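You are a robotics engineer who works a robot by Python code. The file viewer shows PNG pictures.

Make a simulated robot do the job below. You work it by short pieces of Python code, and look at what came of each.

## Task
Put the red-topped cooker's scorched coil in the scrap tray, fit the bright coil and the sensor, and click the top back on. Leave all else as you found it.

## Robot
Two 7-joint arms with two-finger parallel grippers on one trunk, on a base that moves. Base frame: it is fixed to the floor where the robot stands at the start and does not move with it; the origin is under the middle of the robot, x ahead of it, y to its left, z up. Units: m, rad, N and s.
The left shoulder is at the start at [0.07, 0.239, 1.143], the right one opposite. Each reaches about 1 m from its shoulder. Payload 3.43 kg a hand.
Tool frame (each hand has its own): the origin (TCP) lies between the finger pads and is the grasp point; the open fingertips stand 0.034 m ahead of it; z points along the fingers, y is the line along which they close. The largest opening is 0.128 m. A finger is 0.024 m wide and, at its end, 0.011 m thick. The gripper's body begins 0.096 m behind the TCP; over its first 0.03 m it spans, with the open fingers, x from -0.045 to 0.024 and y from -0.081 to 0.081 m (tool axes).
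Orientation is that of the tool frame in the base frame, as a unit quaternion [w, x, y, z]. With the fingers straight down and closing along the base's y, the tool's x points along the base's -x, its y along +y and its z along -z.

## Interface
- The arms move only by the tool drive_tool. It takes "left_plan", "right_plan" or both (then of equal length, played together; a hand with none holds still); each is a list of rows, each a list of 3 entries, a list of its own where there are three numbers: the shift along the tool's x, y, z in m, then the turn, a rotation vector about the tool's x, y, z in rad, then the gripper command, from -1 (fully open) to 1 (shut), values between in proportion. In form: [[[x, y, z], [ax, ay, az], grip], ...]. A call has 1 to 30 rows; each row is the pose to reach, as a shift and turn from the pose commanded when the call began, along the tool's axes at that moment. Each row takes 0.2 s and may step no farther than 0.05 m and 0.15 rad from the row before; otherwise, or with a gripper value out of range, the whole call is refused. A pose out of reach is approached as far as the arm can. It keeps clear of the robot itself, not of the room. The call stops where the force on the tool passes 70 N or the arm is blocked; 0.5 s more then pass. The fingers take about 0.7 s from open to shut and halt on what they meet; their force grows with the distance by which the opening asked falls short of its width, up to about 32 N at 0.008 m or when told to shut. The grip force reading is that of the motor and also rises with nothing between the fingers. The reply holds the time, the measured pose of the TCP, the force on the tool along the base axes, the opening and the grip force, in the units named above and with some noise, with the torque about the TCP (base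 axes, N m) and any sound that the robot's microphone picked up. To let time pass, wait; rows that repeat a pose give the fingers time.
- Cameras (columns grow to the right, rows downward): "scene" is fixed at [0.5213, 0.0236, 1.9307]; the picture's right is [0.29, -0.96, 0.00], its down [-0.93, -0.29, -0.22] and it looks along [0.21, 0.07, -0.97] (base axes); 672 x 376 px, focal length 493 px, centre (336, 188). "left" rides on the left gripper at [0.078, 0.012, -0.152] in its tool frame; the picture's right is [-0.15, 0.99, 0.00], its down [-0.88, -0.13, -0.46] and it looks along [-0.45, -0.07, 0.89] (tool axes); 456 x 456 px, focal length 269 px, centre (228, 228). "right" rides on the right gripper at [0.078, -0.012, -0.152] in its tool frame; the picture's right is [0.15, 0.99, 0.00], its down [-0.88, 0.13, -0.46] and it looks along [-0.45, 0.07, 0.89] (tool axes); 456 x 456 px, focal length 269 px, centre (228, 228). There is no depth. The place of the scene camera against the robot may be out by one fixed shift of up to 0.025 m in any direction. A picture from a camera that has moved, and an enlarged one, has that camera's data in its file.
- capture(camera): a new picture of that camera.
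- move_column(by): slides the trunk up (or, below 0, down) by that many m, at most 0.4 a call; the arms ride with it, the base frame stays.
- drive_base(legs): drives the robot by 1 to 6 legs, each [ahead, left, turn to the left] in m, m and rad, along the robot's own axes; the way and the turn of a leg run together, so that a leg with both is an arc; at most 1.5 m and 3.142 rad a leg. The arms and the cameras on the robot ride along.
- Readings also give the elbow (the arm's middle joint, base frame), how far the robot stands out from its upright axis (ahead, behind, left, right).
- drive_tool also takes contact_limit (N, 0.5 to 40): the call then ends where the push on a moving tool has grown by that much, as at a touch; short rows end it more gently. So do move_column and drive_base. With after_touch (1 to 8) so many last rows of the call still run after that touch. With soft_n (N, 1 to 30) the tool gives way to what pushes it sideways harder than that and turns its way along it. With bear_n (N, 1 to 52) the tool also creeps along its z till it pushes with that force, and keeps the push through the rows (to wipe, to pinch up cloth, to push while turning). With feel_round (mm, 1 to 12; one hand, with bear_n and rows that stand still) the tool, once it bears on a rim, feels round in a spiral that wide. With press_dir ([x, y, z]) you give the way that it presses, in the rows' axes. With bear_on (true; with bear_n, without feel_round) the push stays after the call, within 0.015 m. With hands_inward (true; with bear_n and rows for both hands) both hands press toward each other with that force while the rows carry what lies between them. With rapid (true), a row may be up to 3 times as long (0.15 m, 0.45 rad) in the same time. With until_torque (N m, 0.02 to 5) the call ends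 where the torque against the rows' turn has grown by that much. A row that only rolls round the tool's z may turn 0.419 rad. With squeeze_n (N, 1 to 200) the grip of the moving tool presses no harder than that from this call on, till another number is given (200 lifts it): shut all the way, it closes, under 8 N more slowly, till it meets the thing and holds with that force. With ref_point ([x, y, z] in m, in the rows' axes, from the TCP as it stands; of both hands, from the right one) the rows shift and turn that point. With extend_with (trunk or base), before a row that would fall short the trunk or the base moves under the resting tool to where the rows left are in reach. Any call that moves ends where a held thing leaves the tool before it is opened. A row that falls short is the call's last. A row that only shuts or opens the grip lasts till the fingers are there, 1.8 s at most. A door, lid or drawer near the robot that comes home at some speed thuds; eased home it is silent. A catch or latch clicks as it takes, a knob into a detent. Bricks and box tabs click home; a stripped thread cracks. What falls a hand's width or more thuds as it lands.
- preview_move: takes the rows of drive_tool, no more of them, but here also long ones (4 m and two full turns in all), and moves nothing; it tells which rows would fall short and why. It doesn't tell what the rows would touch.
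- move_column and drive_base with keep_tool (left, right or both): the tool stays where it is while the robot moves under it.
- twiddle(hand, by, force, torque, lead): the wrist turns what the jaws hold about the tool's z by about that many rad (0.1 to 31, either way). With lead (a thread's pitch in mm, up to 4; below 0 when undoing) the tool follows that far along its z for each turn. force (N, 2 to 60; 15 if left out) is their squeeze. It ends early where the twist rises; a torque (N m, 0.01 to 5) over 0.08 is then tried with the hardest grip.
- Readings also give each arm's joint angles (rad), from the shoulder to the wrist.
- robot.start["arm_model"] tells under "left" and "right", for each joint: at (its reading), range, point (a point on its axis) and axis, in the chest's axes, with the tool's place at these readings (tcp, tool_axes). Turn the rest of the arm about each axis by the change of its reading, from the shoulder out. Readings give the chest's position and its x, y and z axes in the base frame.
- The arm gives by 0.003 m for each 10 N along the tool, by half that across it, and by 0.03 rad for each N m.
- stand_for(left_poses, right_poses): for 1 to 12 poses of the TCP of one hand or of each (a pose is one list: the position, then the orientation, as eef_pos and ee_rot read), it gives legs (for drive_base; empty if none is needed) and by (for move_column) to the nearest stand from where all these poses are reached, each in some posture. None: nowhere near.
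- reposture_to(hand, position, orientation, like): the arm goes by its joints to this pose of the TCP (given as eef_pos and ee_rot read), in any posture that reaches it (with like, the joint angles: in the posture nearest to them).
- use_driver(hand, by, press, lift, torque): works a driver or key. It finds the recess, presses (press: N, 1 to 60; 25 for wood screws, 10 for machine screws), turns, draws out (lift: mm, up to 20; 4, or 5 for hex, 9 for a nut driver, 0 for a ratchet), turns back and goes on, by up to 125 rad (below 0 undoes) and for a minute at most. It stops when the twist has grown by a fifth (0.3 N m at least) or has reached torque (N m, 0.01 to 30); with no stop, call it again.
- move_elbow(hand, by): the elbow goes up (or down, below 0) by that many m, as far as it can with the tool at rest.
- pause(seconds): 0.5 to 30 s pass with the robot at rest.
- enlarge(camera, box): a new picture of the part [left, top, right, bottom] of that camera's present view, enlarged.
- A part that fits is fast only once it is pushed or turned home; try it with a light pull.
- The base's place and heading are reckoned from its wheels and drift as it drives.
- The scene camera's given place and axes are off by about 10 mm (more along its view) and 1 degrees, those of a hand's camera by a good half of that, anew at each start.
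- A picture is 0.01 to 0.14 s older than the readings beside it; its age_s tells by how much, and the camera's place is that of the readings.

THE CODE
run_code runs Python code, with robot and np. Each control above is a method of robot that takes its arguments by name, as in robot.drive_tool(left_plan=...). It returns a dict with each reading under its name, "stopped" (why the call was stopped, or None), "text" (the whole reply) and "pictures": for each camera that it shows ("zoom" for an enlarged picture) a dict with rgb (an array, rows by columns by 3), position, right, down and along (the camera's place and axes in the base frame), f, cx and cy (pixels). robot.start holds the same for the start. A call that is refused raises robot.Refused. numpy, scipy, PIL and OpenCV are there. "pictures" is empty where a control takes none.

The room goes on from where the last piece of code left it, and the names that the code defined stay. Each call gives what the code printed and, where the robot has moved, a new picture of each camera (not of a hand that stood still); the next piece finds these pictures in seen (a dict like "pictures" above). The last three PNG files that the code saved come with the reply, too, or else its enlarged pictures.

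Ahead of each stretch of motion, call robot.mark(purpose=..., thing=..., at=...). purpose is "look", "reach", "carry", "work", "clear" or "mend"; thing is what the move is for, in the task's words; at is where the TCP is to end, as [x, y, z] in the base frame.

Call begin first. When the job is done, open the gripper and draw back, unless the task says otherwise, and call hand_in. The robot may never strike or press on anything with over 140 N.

Request:
begin()

```text
The code runs in /workdir/runs/start0.
time_s: 0.0
left_eef_pos: [0.5866, 0.3902, 1.0525]
left_ee_rot: [0.0, -0.001, 1.0, 0.001]
left_wrist_force: [0.2, -0.5, -0.2]
left_wrist_torque: [-0.04, 0.01, 0.0]
left_finger_gap: 0.1282
left_grip_force: 0.1
left_joint angles: [1.527, 0.963, -1.091, 1.719, -1.531, 2.011, -2.384]
left_elbow: [0.3401, 0.5755, 1.1439]
right_eef_pos: [0.5091, -0.115, 1.088]
right_ee_rot: [0.0, 0.001, 1.0, -0.001]
right_wrist_force: [0.4, 0.0, 0.8]
right_wrist_torque: [-0.03, -0.05, -0.04]
right_finger_gap: 0.128
right_grip_force: 0.1
right_joint angles: [1.873, 0.56, -1.442, 1.957, -1.223, 1.735, -1.698]
right_elbow: [0.4332, -0.4418, 1.2594]
trunk travel left (down, up): [-0.623, 0.317]
robot x, y, heading: [-0.0009, -0.0001, 0.0]
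stands out: [0.645, 0.299, 0.659, 0.509]
chest position: [0.0052, 0.0016, 1.1419]
chest axes: [[1.0, 0.0, -0.0041], [0.0, 1.0, -0.0009], [0.0041, 0.0009, 1.0]]
at 0 s; pictures: scene, right, left
```

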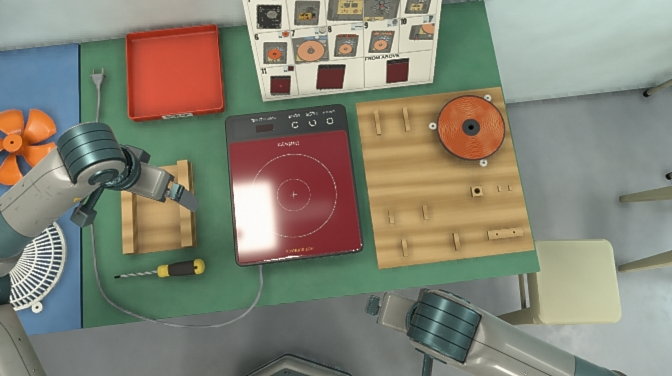

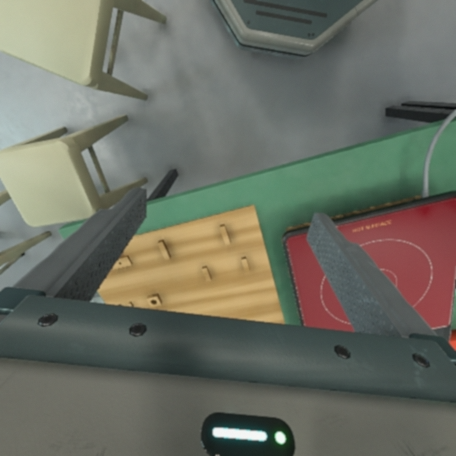

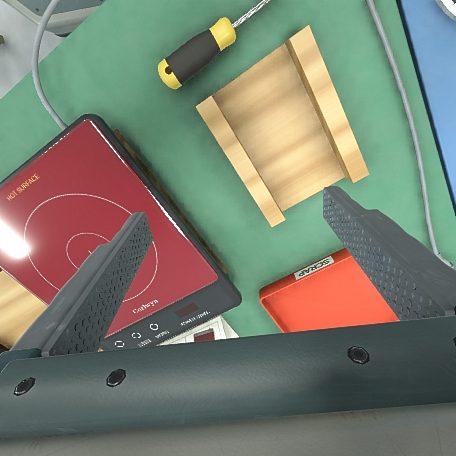

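```python
import numpy as np
from PIL import Image
print(robot.start.keys())
for k,v in robot.start['pictures'].items():
    print(k,{a:b for a,b in v.items() if a!='rgb'})
def enl(cam,box,name=None):
    r=robot.enlarge(camera=cam,box=box)
    p=r['pictures']['zoom']
    print(p['rgb'].shape,{a:b for a,b in p.items() if a!='rgb'})
    if name: Image.fromarray(p['rgb']).save(name)
    return p
a=enl('scene',[235,0,455,110],'a.png')
b=enl('scene',[350,80,550,280],'b.png')
c=enl('scene',[205,90,385,280],'c.png')
```

```text
dict_keys(['stopped', 'text', 'time_s', 'left_eef_pos', 'left_ee_rot', 'left_wrist_force', 'left_wrist_torque', 'left_finger_gap', 'left_grip_force', 'left_joint angles', 'left_elbow', 'right_eef_pos', 'right_ee_rot', 'right_wrist_force', 'right_wrist_torque', 'right_finger_gap', 'right_grip_force', 'right_joint angles', 'right_elbow', 'trunk travel left (down, up)', 'robot x, y, heading', 'stands out', 'chest position', 'chest axes', 'pictures', 'arm_model'])
scene {'position': array([0.5213, 0.0236, 1.9307]), 'right': array([ 0.2942, -0.9557,  0.    ]), 'down': array([-0.9316, -0.2868, -0.2233]), 'along': array([ 0.2134,  0.0657, -0.9748]), 'f': 493.1, 'cx': 336.0, 'cy': 188.0, 'age_s': 0.042}
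right {'position': array([ 0.4323, -0.1264,  1.2408]), 'right': array([-1.460e-01,  9.893e-01, -5.000e-04]), 'down': array([0.8815, 0.1303, 0.4539]), 'along': array([ 0.4491,  0.0659, -0.8911]), 'f': 268.7, 'cx': 228.0, 'cy': 228.0, 'age_s': 0.047}
left {'position': array([0.5094, 0.4029, 1.2053]), 'right': array([1.476e-01, 9.890e-01, 3.000e-04]), 'down': array([ 0.8797, -0.1315,  0.457 ]), 'along': array([ 0.452 , -0.0671, -0.8894]), 'f': 268.7, 'cx': 228.0, 'cy': 228.0, 'age_s': 0.022}
(376, 672, 3) {'position': array([0.5213, 0.0236, 1.9307]), 'right': array([ 0.2942, -0.9557,  0.    ]), 'down': array([-0.9316, -0.2868, -0.2233]), 'along': array([ 0.2134,  0.0657, -0.9748]), 'f': 1506.1, 'cx': 308.5, 'cy': 574.3, 'age_s': 0.042}
(376, 672, 3) {'position': array([0.5213, 0.0236, 1.9307]), 'right': array([ 0.2942, -0.9557,  0.    ]), 'down': array([-0.9316, -0.2868, -0.2233]), 'along': array([ 0.2134,  0.0657, -0.9748]), 'f': 927.0, 'cx': 121.7, 'cy': 203.0, 'age_s': 0.042}
(376, 672, 3) {'position': array([0.5213, 0.0236, 1.9307]), 'right': array([ 0.2942, -0.9557,  0.    ]), 'down': array([-0.9316, -0.2868, -0.2233]), 'along': array([ 0.2134,  0.0657, -0.9748]), 'f': 975.7, 'cx': 417.1, 'cy': 193.9, 'age_s': 0.042}
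at 0 s; pictures: a.png, b.png, c.png
```

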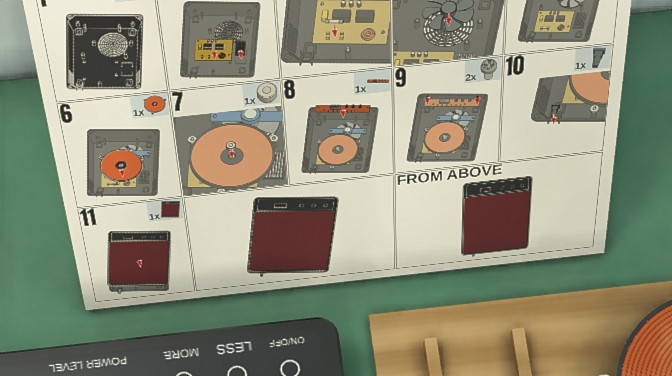

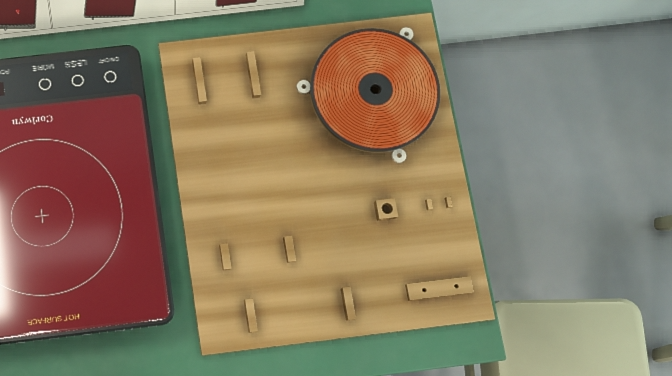

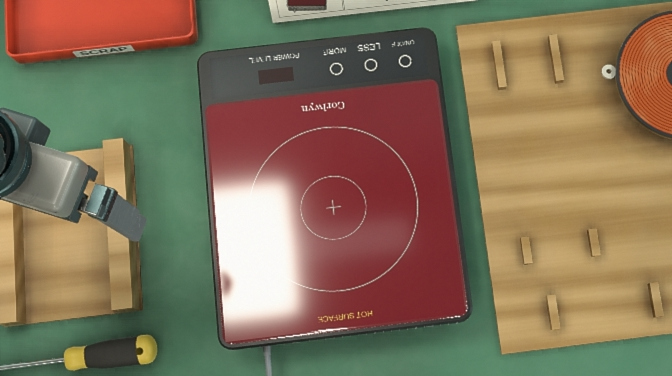

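```python
def enl(cam,box,name=None,s=1):
    r=robot.enlarge(camera=cam,box=box)
    p=r['pictures']['zoom']
    if name:
        im=Image.fromarray(p['rgb'])
        if s!=1: im=im.resize((int(im.width*s),int(im.height*s)),Image.LANCZOS)
        im.save(name)
    return p
a=enl('scene',[245,20,345,76],'a.png',1.7)
b=enl('scene',[340,0,440,56],'b.png',1.7)
c=enl('scene',[245,50,345,106],'c.png',1.7)
```

```text
at 0 s; pictures: a.png, b.png, c.png
```

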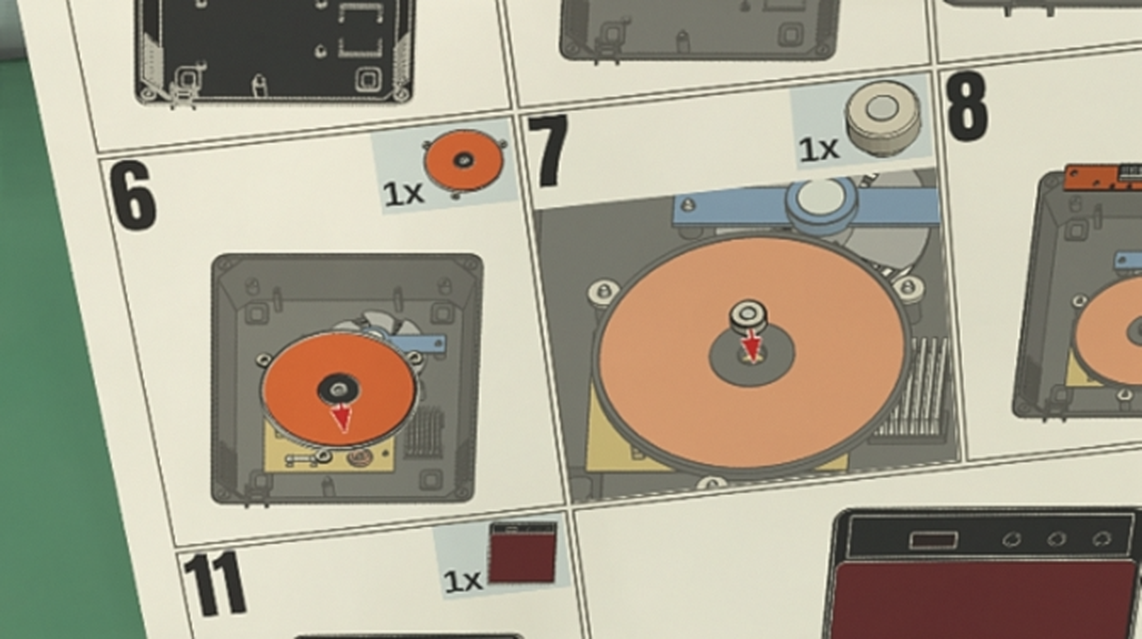

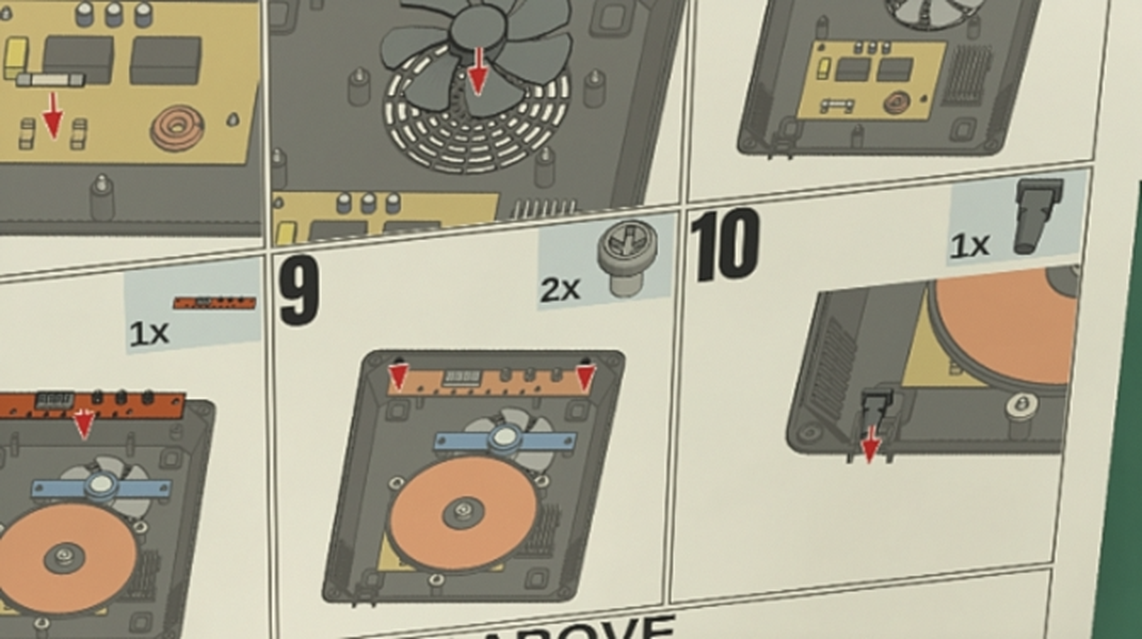

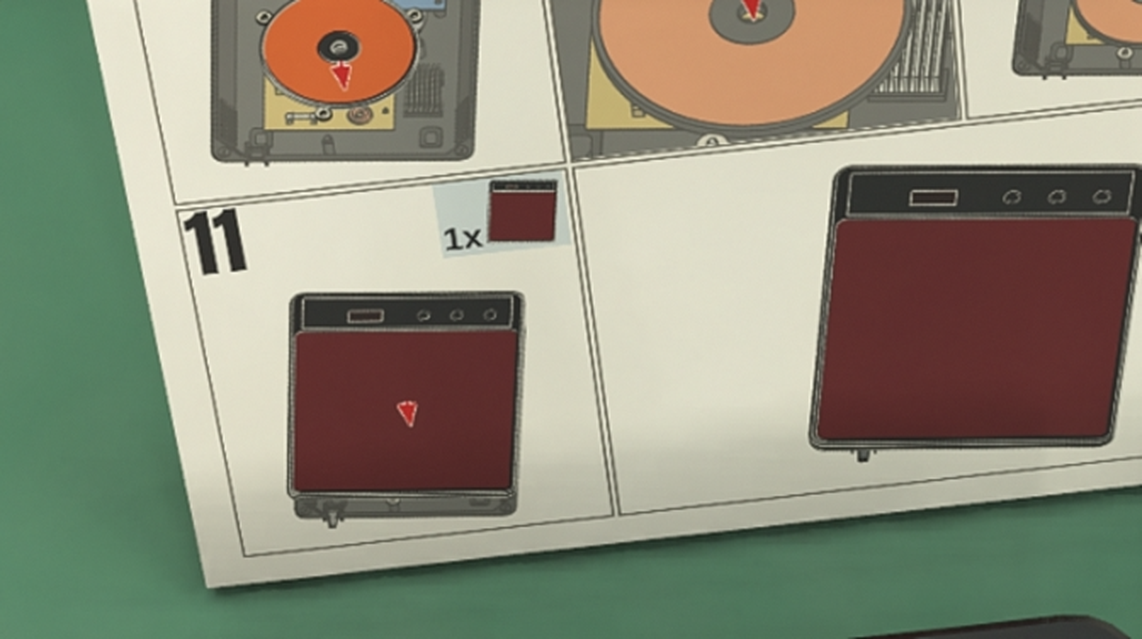

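```python
a=enl('left',[60,100,260,330],'a.png',2)
b=enl('right',[270,170,456,330],'b.png',2)
c=enl('left',[170,10,390,240],'c.png',2)
```

```text
at 0 s; pictures: a.png, b.png, c.png
```

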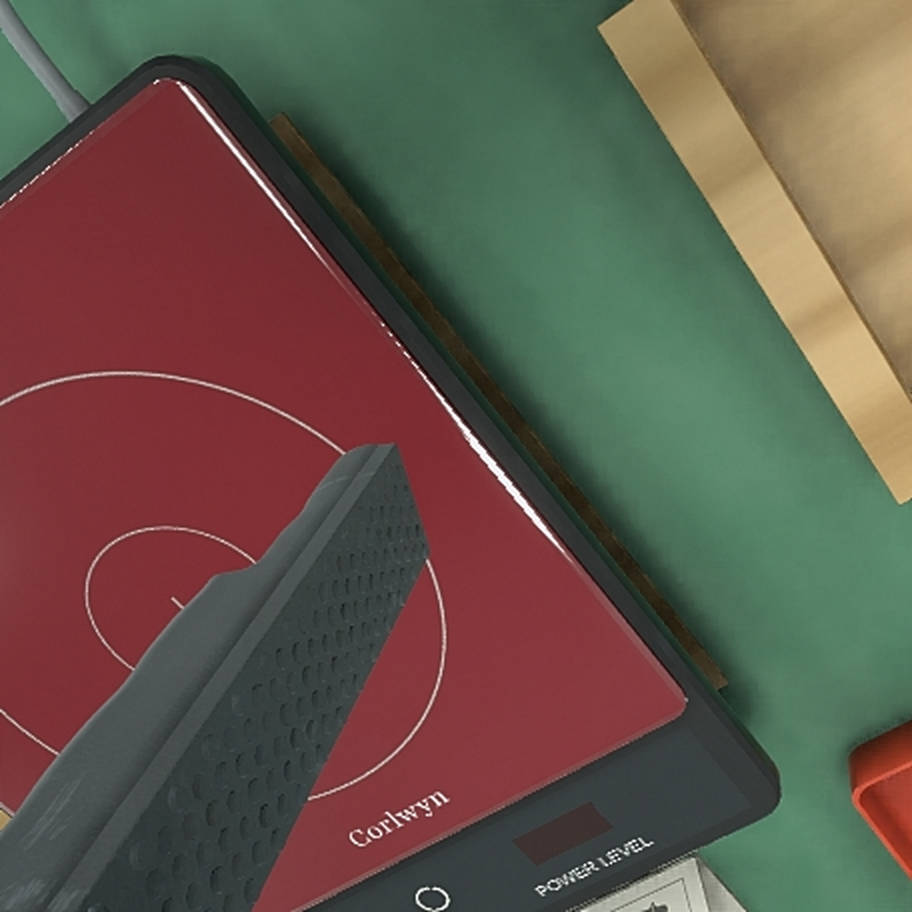

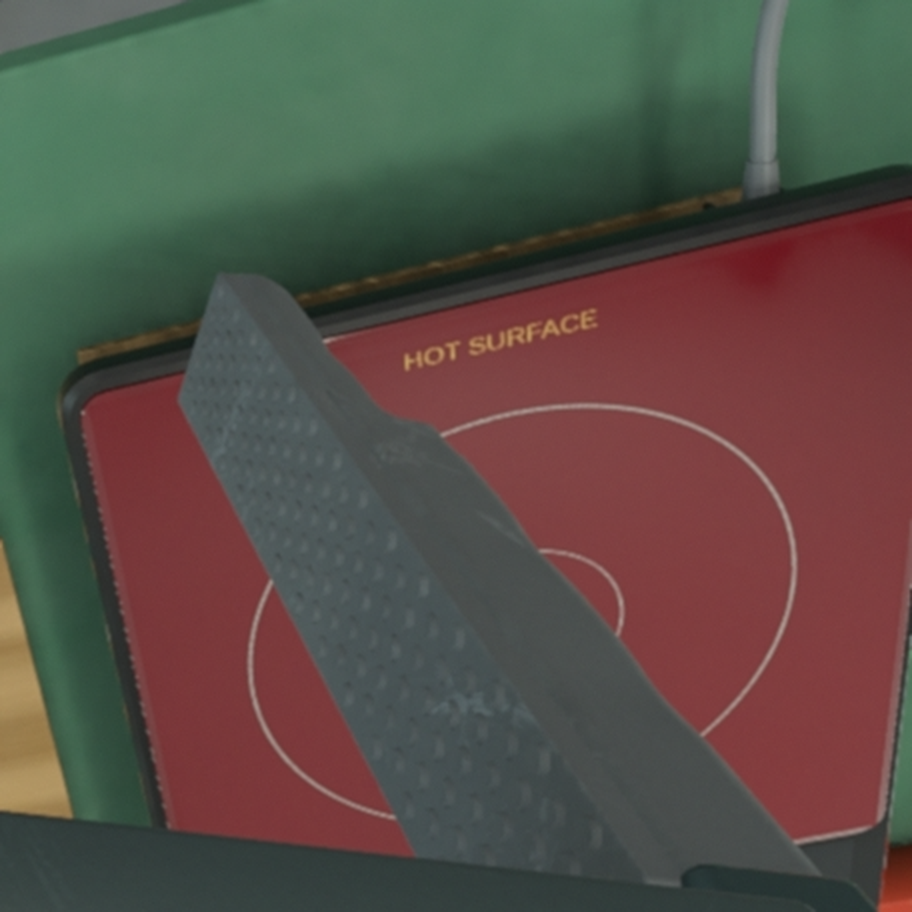

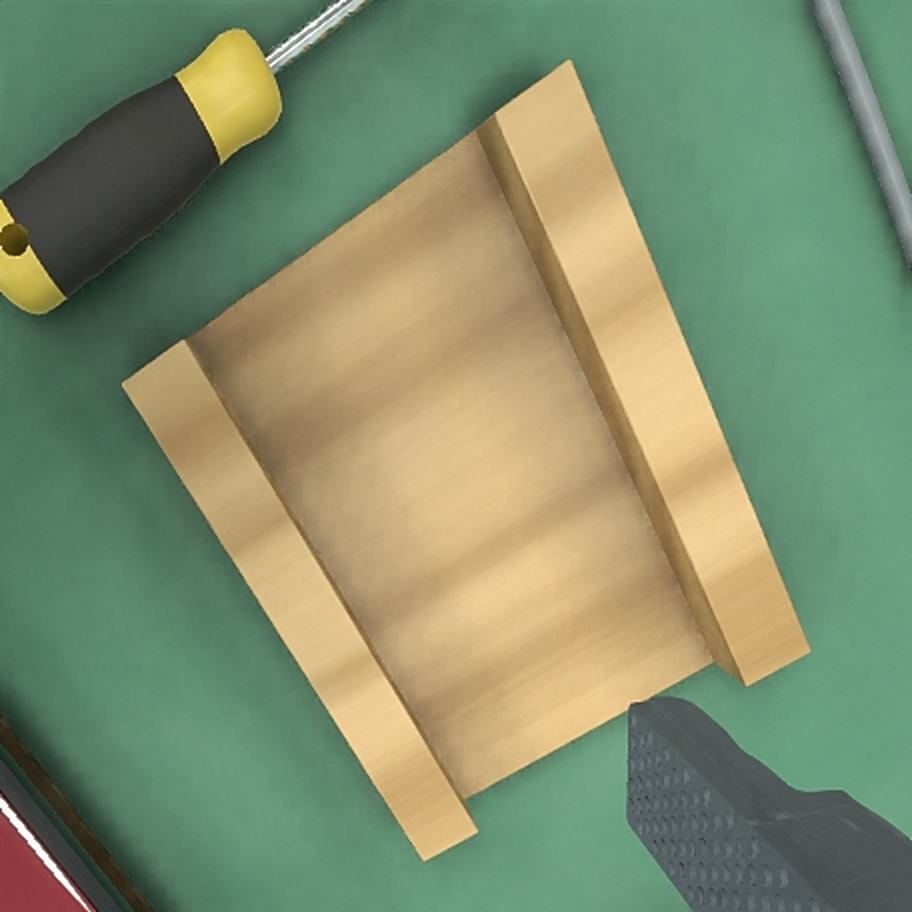

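```python
from scipy.spatial.transform import Rotation as Rot
import cv2
np.set_printoptions(precision=4,suppress=True)
def ray(p,u,v):
    d=np.array(p['along'])+np.array(p['right'])*(u-p['cx'])/p['f']+np.array(p['down'])*(v-p['cy'])/p['f']
    return np.array(p['position']),d/np.linalg.norm(d)
def onz(p,u,v,z):
    o,d=ray(p,u,v); return o+d*(z-o[2])/d[2]
def proj(p,X):
    d=np.array(X)-p['position']; z=d@p['along']
    return np.array([p['cx']+p['f']*(d@p['right'])/z,p['cy']+p['f']*(d@p['down'])/z]).T
def tri(*obs):
    A=np.zeros((3,3));b=np.zeros(3);R=[]
    for p,u,v in obs:
        o,d=ray(p,u,v);M=np.eye(3)-np.outer(d,d);A+=M;b+=M@o;R.append((o,M))
    X=np.linalg.solve(A,b)
    return X,[round(float(np.linalg.norm(M@(X-o))),4) for o,M in R]
def scaled(p,s):
    q=dict(p); q['f']=p['f']*s; q['cx']=p['cx']*s; q['cy']=p['cy']*s
    q['rgb']=np.array(Image.fromarray(p['rgb']).resize((int(p['rgb'].shape[1]*s),int(p['rgb'].shape[0]*s)),Image.LANCZOS)); return q
def enl(cam,box,name=None,s=2):
    r=robot.enlarge(camera=cam,box=box)
    p=scaled(r['pictures']['zoom'],s)
    if name: Image.fromarray(p['rgb']).save(name)
    return p
La=scaled(a,2);Rb=scaled(b,2);Lc=scaled(c,2)
S0=robot.start['pictures']['scene'];L0=robot.start['pictures']['left'];R0=robot.start['pictures']['right']
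S1=enl('scene',[215,180,375,275],'a.png')
S2=enl('scene',[215,95,375,190],'b.png')
S3=enl('scene',[70,150,240,290],'c.png')
```

```text
at 0 s; pictures: a.png, b.png, c.png
```

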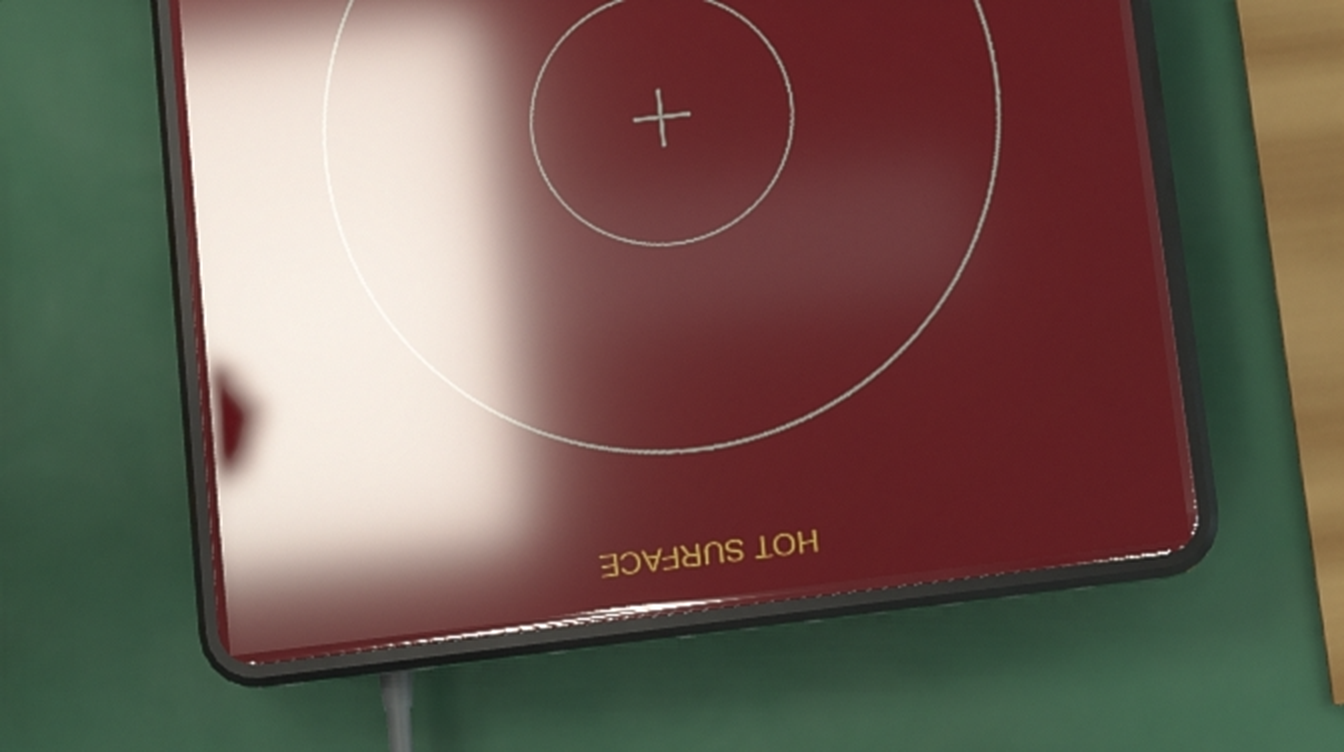

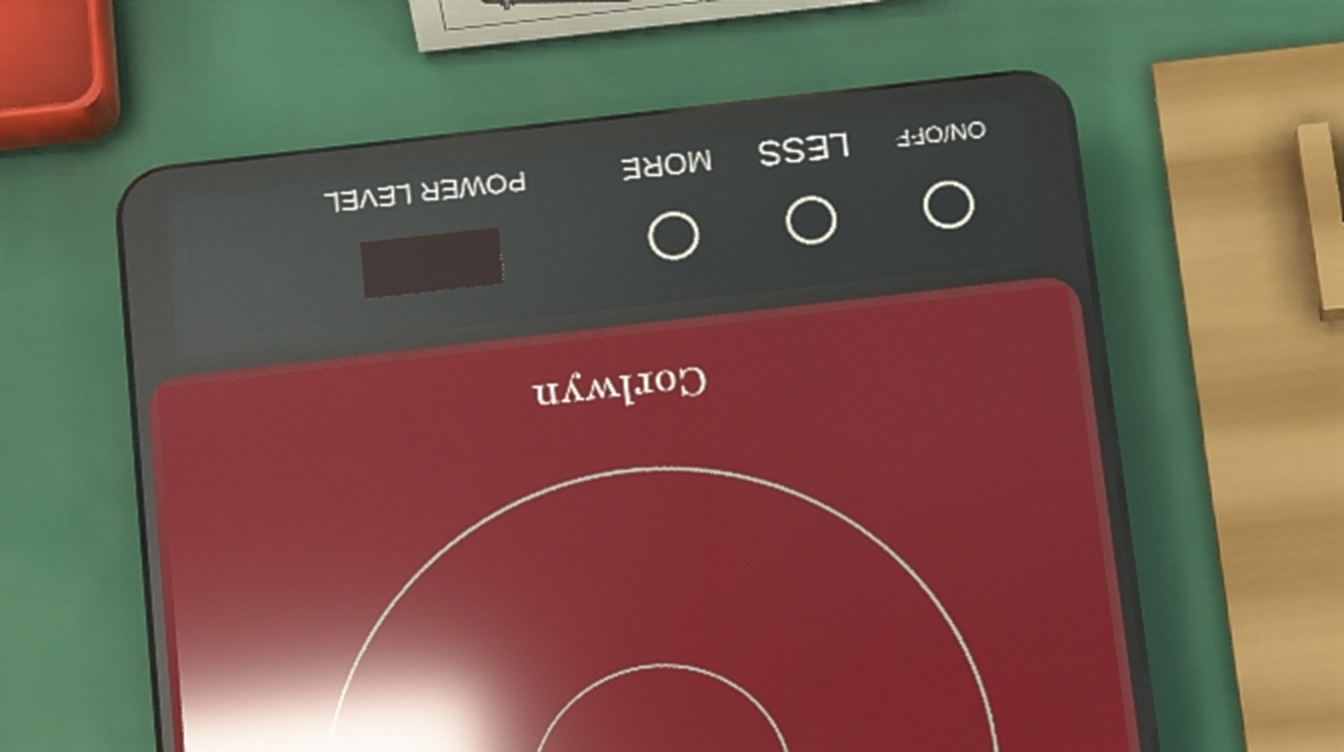

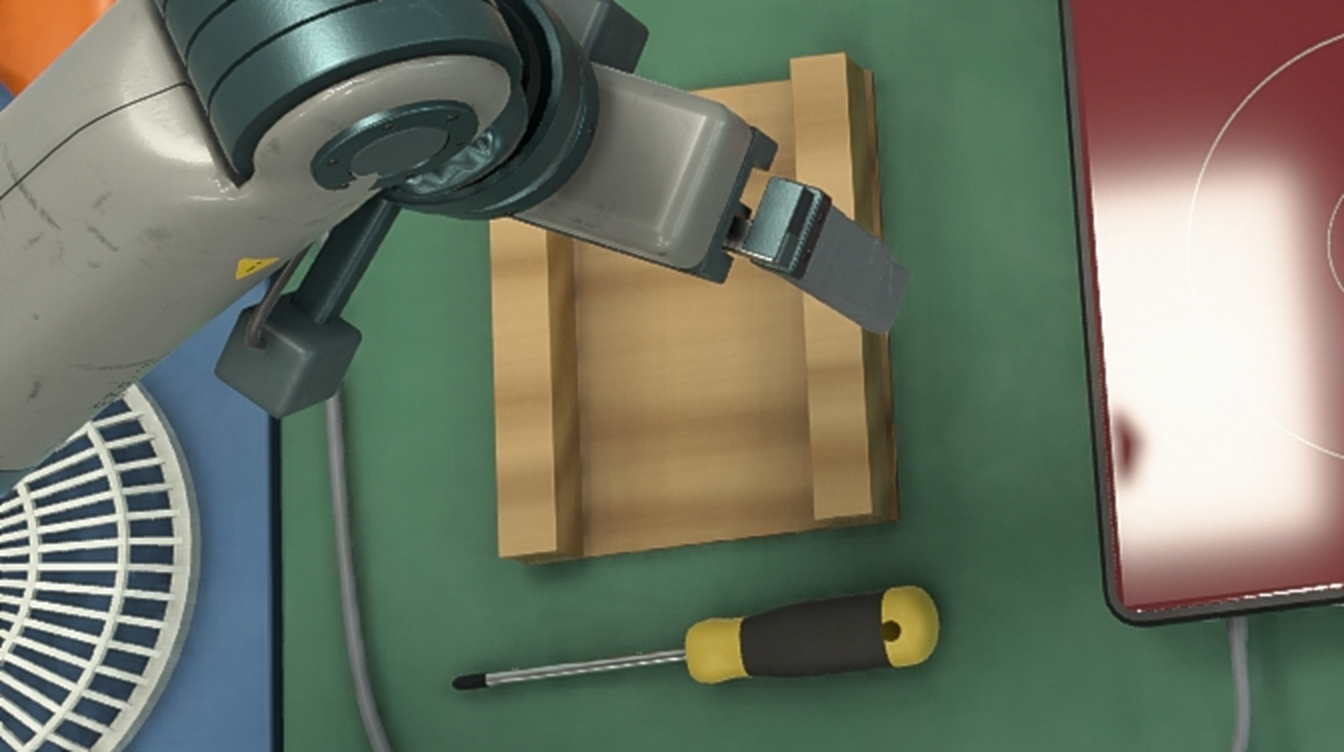

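```python
print('C',tri((La,355,838),(S2,695,382)))
print('more',tri((La,432,899),(S2,673,236)))
for l,s in zip([(513,839),(593,802),(612,826),(531,866)],[(503,283),(365,297),(360,241),(499,228)]): print('disp',tri((La,*l),(S2,*s)))
print('H',tri((Rb,411,362),(S1,810,541)))
print('E',tri((Rb,591,319),(S1,607,566)))
for l,s in zip([(122,384),(185,339),(478,831),(424,861),(495,113),(571,59)],[(871,514),(815,519),(790,59),(845,53),(556,552),(499,557)]): print('stand',tri((Lc,*l),(S3,*s)))
Ld=enl('left',[0,100,120,220],'a.png')
Re=enl('right',[90,190,290,330],'b.png')
S4=enl('scene',[370,170,545,275],'c.png')
```

```text
C (array([0.8208, 0.2027, 0.8687]), [0.008, 0.008])
more (array([0.8631, 0.2232, 0.865 ]), [0.0071, 0.0071])
disp (array([0.8363, 0.2661, 0.8618]), [0.007, 0.007])
disp (array([0.822 , 0.3038, 0.8594]), [0.0062, 0.0062])
disp (array([0.8371, 0.3099, 0.8597]), [0.0071, 0.0071])
disp (array([0.8508, 0.2715, 0.8644]), [0.0074, 0.0074])
H (array([0.6103, 0.1087, 0.8441]), [0.0042, 0.0042])
E (array([0.5859, 0.16  , 0.8472]), [0.0052, 0.0052])
stand (array([0.5317, 0.3614, 0.8427]), [0.0098, 0.0098])
stand (array([0.5226, 0.3826, 0.8441]), [0.0102, 0.0102])
stand (array([0.7159, 0.4737, 0.8052]), [0.0061, 0.0061])
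stand (array([0.7244, 0.4498, 0.8098]), [0.0062, 0.0062])
stand (array([0.4819, 0.4671, 0.8814]), [0.0089, 0.0089])
stand (array([0.4755, 0.479 , 0.9039]), [0.0083, 0.0083])
at 0 s; pictures: a.png, b.png, c.png
```

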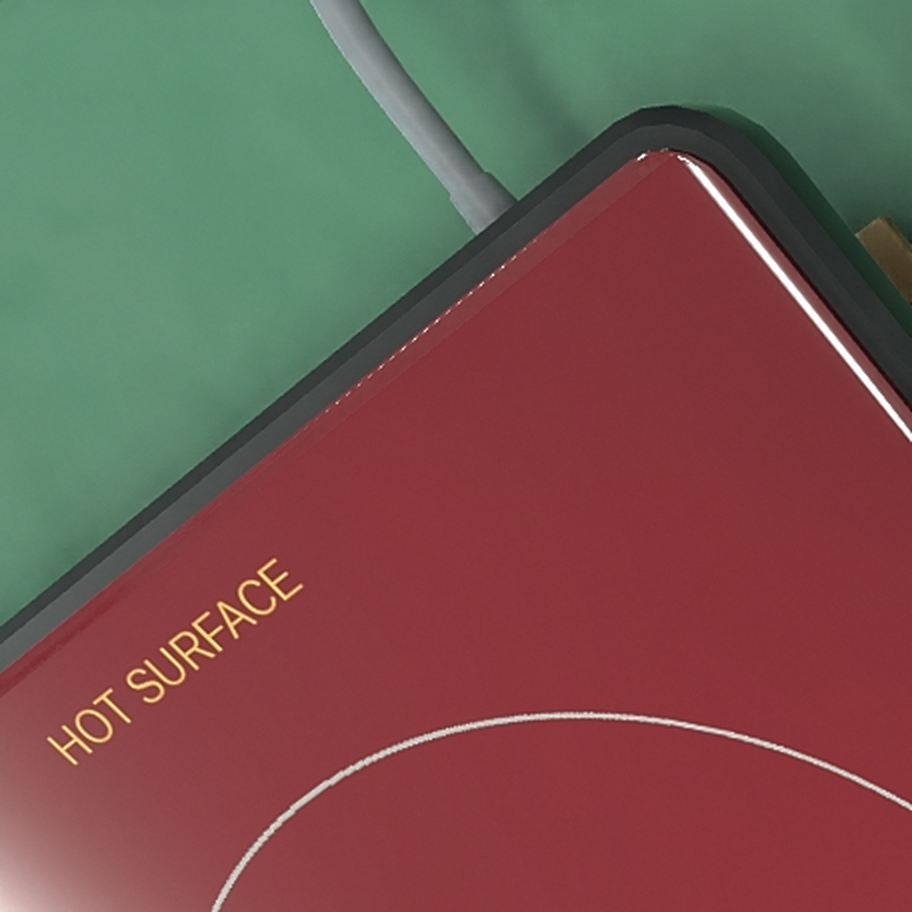

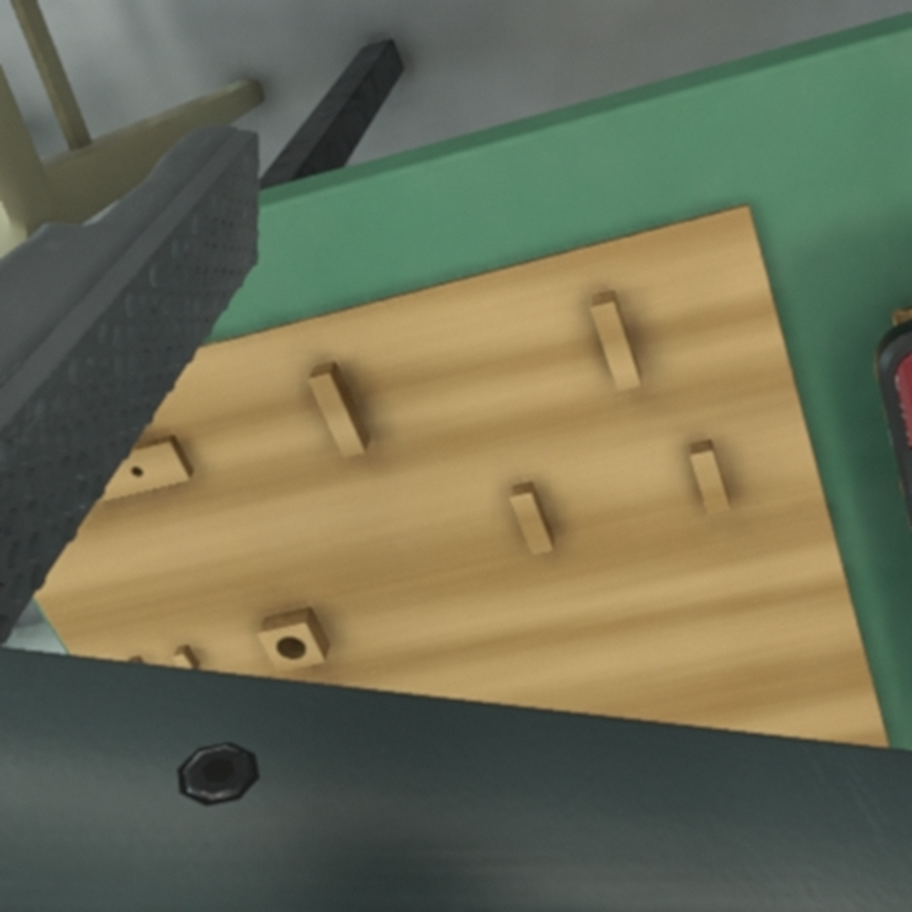

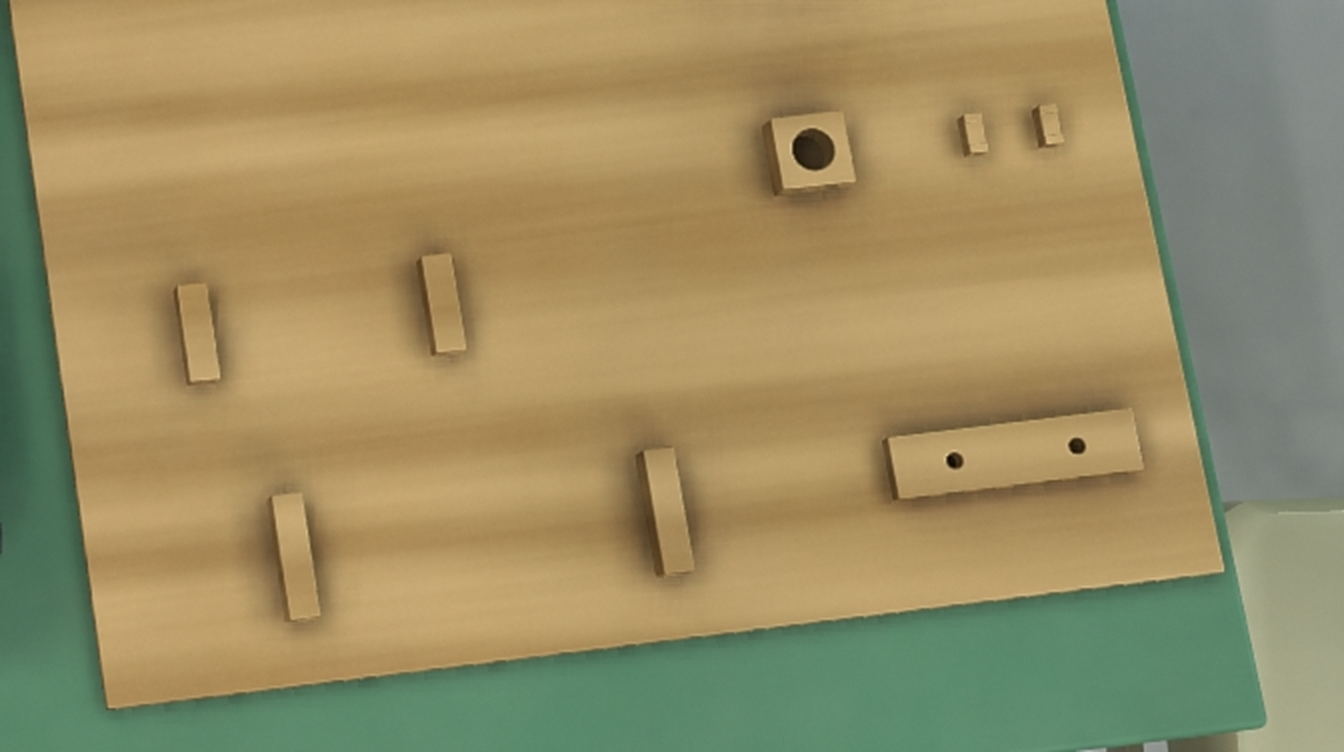

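```python
S5=enl('scene',[415,88,525,172],'a.png')
S6=enl('scene',[85,15,245,130],'b.png')
S7=enl('scene',[370,45,425,90],'c.png')
```

```text
at 0 s; pictures: a.png, b.png, c.png
```

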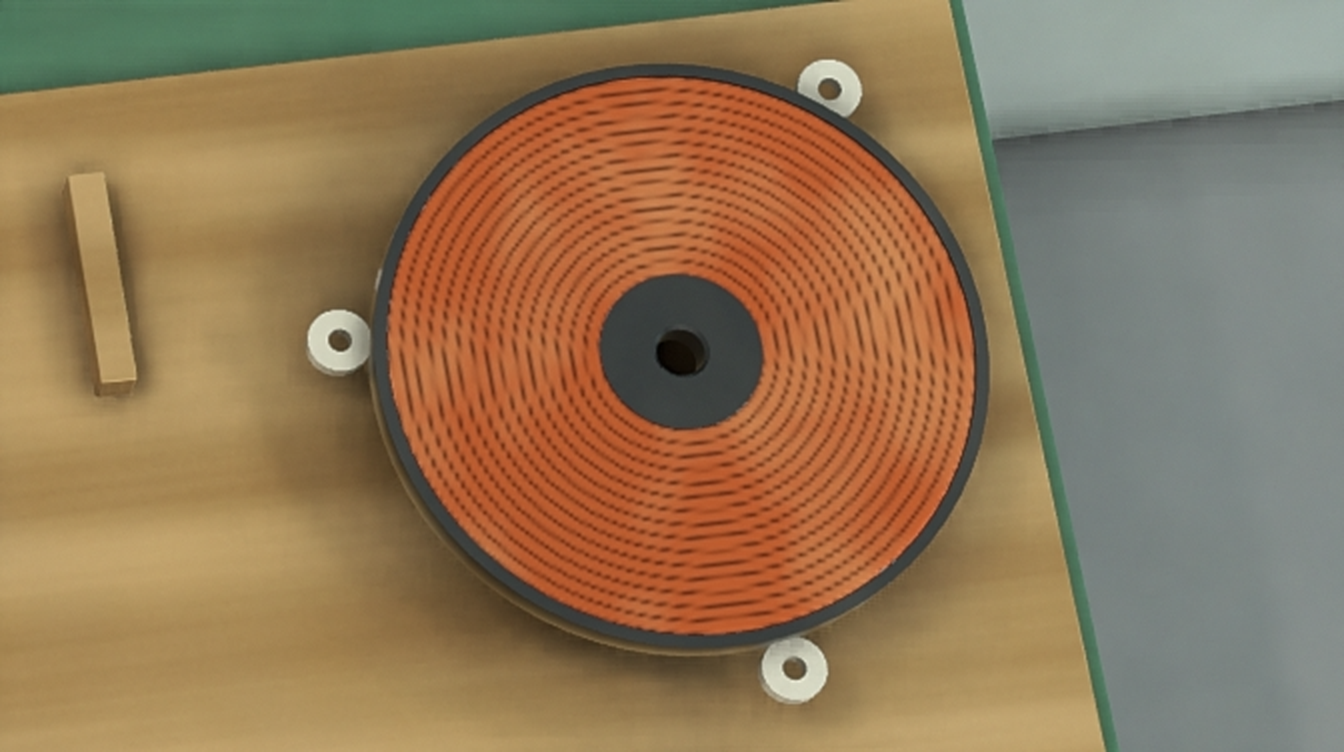

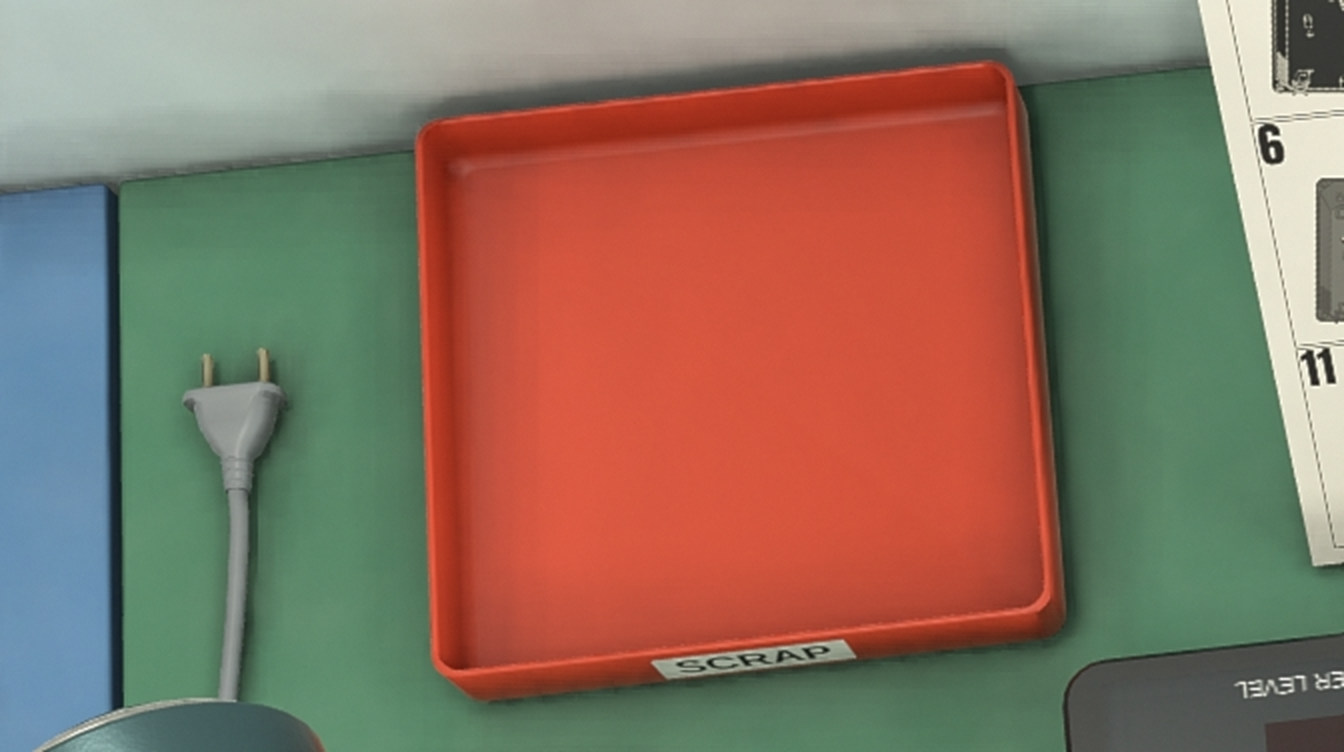

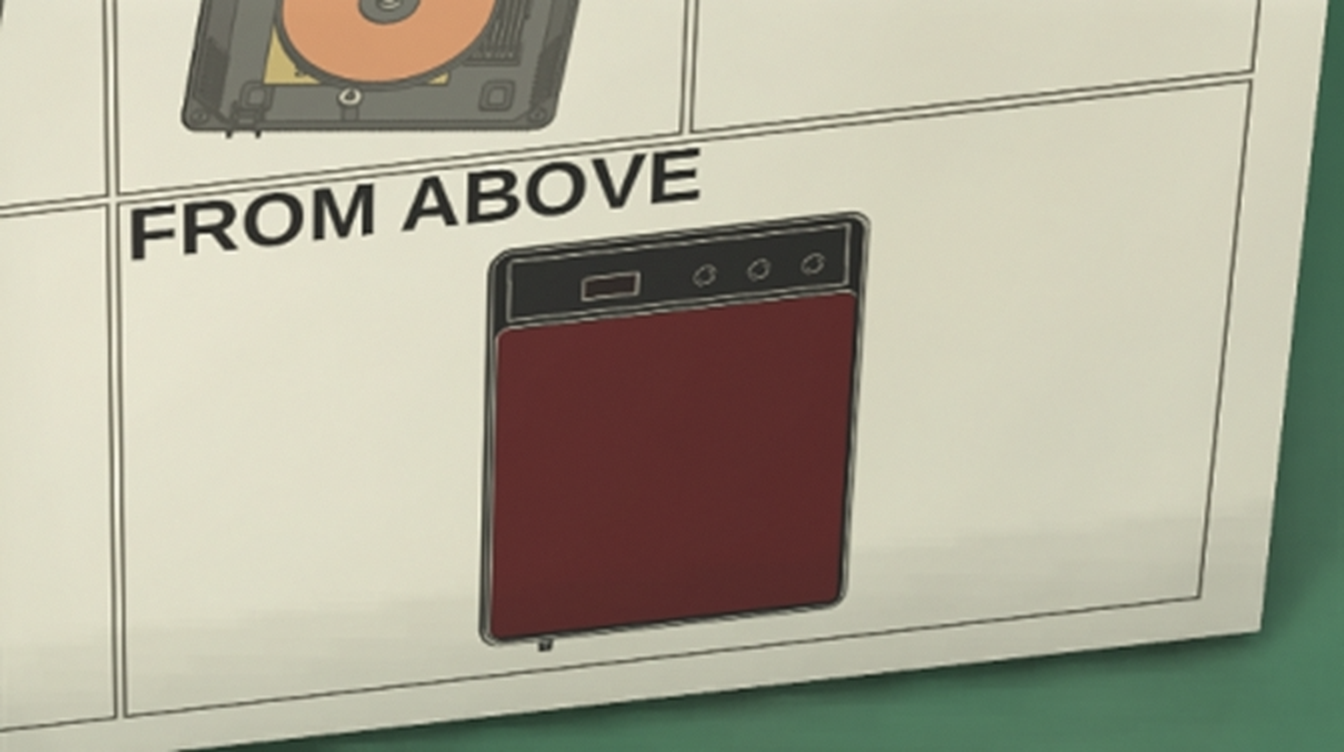

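```python
from scipy.optimize import least_squares
CAM={'scene':np.zeros(6),'left':np.zeros(6),'right':np.zeros(6)}
def corr(p,cam,e=None):
    e=CAM[cam] if e is None else e
    M=np.array([p['right'],p['down'],p['along']]).T
    U,_,Vt=np.linalg.svd(M);M=U@Vt
    M2=M@Rot.from_rotvec(e[3:]).as_matrix()
    q=dict(p);q['position']=p['position']+M@e[:3];q['right'],q['down'],q['along']=M2.T
    return q
OBS=[]  # id, cam, pic, u, v
def ob(i,cam,p,u,v,w=1): OBS.append((i,cam,{k:p[k] for k in p if k!='rgb'},u,v,w))
for i,l,s in [('C',(355,838),(695,382)),('more',(432,899),(673,236)),('d1',(513,839),(503,283)),('d2',(593,802),(365,297)),('d3',(612,826),(360,241)),('d4',(531,866),(499,228))]:
    ob(i,'left',La,*l);ob(i,'scene',S2,*s)
for i,l,r,s in [('H',(67,745),(411,362),(810,541)),('E',(283,580),(591,319),(607,566))]:
    ob(i,'left',Ld,*l);ob(i,'right',Rb,*r);ob(i,'scene',S1,*s)
ob('xe','left',La,172,598);ob('xe','scene',S1,664,146)
for k,(l,s) in enumerate(zip([(122,384),(185,339),(478,831),(424,861),(495,113),(571,59)],[(871,514),(815,519),(790,59),(845,53),(556,552),(499,557)])):
    ob('st%d'%k,'left',Lc,*l);ob('st%d'%k,'scene',S3,*s)
for i,r,s in [('bc',(749,206),(108,709)),('sh',(291,647),(813,148)),('sc',(137,471),(954,461)),('b1',(616,346),(296,555)),('b2',(336,414),(668,510)),('b3',(710,483),(198,332)),('b4',(532,523),(444,302))]:
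    ob(i,'right',Re,*r);ob(i,'scene',S4,*s)
LEVEL=[['C','H','E','xe'],['st%d'%k for k in range(6)],['b1','b2'],['b3','b4'],['d1','d2','d3','d4','more']]
KNOWN={}
def ba(verbose=True):
    ids=sorted({o[0] for o in OBS}); cams=list(CAM)
    X0=[]
    for i in ids:
        oo=[(corr(o[2],o[1]),o[3],o[4]) for o in OBS if o[0]==i]
        X0.append(tri(*oo)[0] if len(oo)>1 else KNOWN[i][0])
    def res(x):
        e={c:x[6*k:6*k+6] for k,c in enumerate(cams)};P=dict(zip(ids,x[18:].reshape(-1,3)));r=[]
        for i,c,p,u,v,w in OBS:
            f0=493 if c=='scene' else 269
            r+=list((proj(corr(p,c,e[c]),P[i])-[u,v])*f0/p['f']/0.25*w)
        r+=list(e['scene']/[.018,.018,.022,.015,.015,.015])
        for c in('left','right'): r+=list(e[c]/[.004,.004,.005,.008,.008,.008])
        for g in LEVEL:
            g=[i for i in g if i in P]
            m=np.mean([P[i][2] for i in g]); r+=[(P[i][2]-m)/.0004 for i in g]
        for i,(X,s) in KNOWN.items():
            if i in P: r+=list((P[i]-X)/s)
        return np.array(r)
    s=least_squares(res,np.r_[np.concatenate([CAM[c] for c in cams]),np.ravel(X0)],loss='soft_l1',f_scale=2)
    for k,c in enumerate(cams): CAM[c]=s.x[6*k:6*k+6]
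    P=dict(zip(ids,s.x[18:].reshape(-1,3)))
    sd=np.sqrt(np.diag(np.linalg.inv(s.jac.T@s.jac)))
    if verbose:
        print('cost',s.cost,len(s.fun),CAM)
        for k,i in enumerate(ids): print(i,P[i],sd[18+3*k:21+3*k],np.round([np.linalg.norm(s.fun[2*j:2*j+2]) for j,o in enumerate(OBS) if o[0]==i],1))
    return P
P=ba()
Lf=enl('left',[100,150,400,330],'a.png')
Rf=enl('right',[90,150,390,330],'b.png')
```

```text
cost 10.16311789900096 129 {'scene': array([ 0.0055,  0.0089, -0.0078, -0.0072, -0.0048, -0.0027]), 'left': array([-0.0002,  0.001 ,  0.0042,  0.0039,  0.0023, -0.002 ]), 'right': array([ 0.0011, -0.0006, -0.0034,  0.0002, -0.0005, -0.0007])}
C [0.8108 0.203  0.8682] [0.0053 0.0037 0.0061] [0.4 0.5]
E [0.5722 0.1495 0.8682] [0.0037 0.0034 0.0061] [0.6 0.5 0.3]
H [0.5947 0.0987 0.8682] [0.0038 0.0035 0.0061] [0.8 0.6 0.4]
b1 [ 0.6636 -0.097   0.8132] [0.0044 0.0047 0.0067] [0.2 0.3]
b2 [ 0.7124 -0.2063  0.8131] [0.0049 0.0057 0.0067] [0.4 0.5]
b3 [ 0.7234 -0.0479  0.8128] [0.0047 0.0044 0.0069] [0.4 0.4]
b4 [ 0.7559 -0.1206  0.8127] [0.0051 0.005  0.0069] [0.5 0.5]
bc [ 0.6002 -0.0542  0.8041] [0.004  0.0043 0.0068] [0. 0.]
d1 [0.8237 0.2665 0.8653] [0.0054 0.0039 0.006 ] [0.5 0.7]
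d2 [0.8084 0.3037 0.8653] [0.0053 0.004  0.006 ] [1.2 1.8]
d3 [0.823  0.3095 0.8654] [0.0054 0.0041 0.006 ] [0.8 1.1]
d4 [0.8392 0.2714 0.8657] [0.0056 0.004  0.006 ] [1.2 1.9]
more [0.8521 0.2238 0.8655] [0.0057 0.0039 0.006 ] [0.4 0.5]
sc [ 0.7554 -0.2899  0.81  ] [0.0054 0.0065 0.0071] [0.2 0.2]
sh [ 0.8404 -0.2218  0.814 ] [0.0059 0.006  0.0072] [0.1 0.1]
st0 [0.5235 0.3604 0.8333] [0.0037 0.0041 0.0062] [0.3 0.7]
st1 [0.514  0.3822 0.8332] [0.0037 0.0042 0.0062] [0.3 0.6]
st2 [0.6965 0.4641 0.8332] [0.0046 0.005  0.0062] [0.2 0.3]
st3 [0.7063 0.4426 0.8332] [0.0047 0.0048 0.0062] [0.2 0.2]
st4 [0.4696 0.4799 0.8332] [0.0039 0.005  0.0062] [0.1 0.3]
st5 [0.4602 0.5015 0.8333] [0.004  0.0053 0.0062] [0.2 0.6]
xe [0.6876 0.1717 0.8682] [0.0043 0.0035 0.0061] [0.2 0.3]
at 0 s; pictures: a.png, b.png
```

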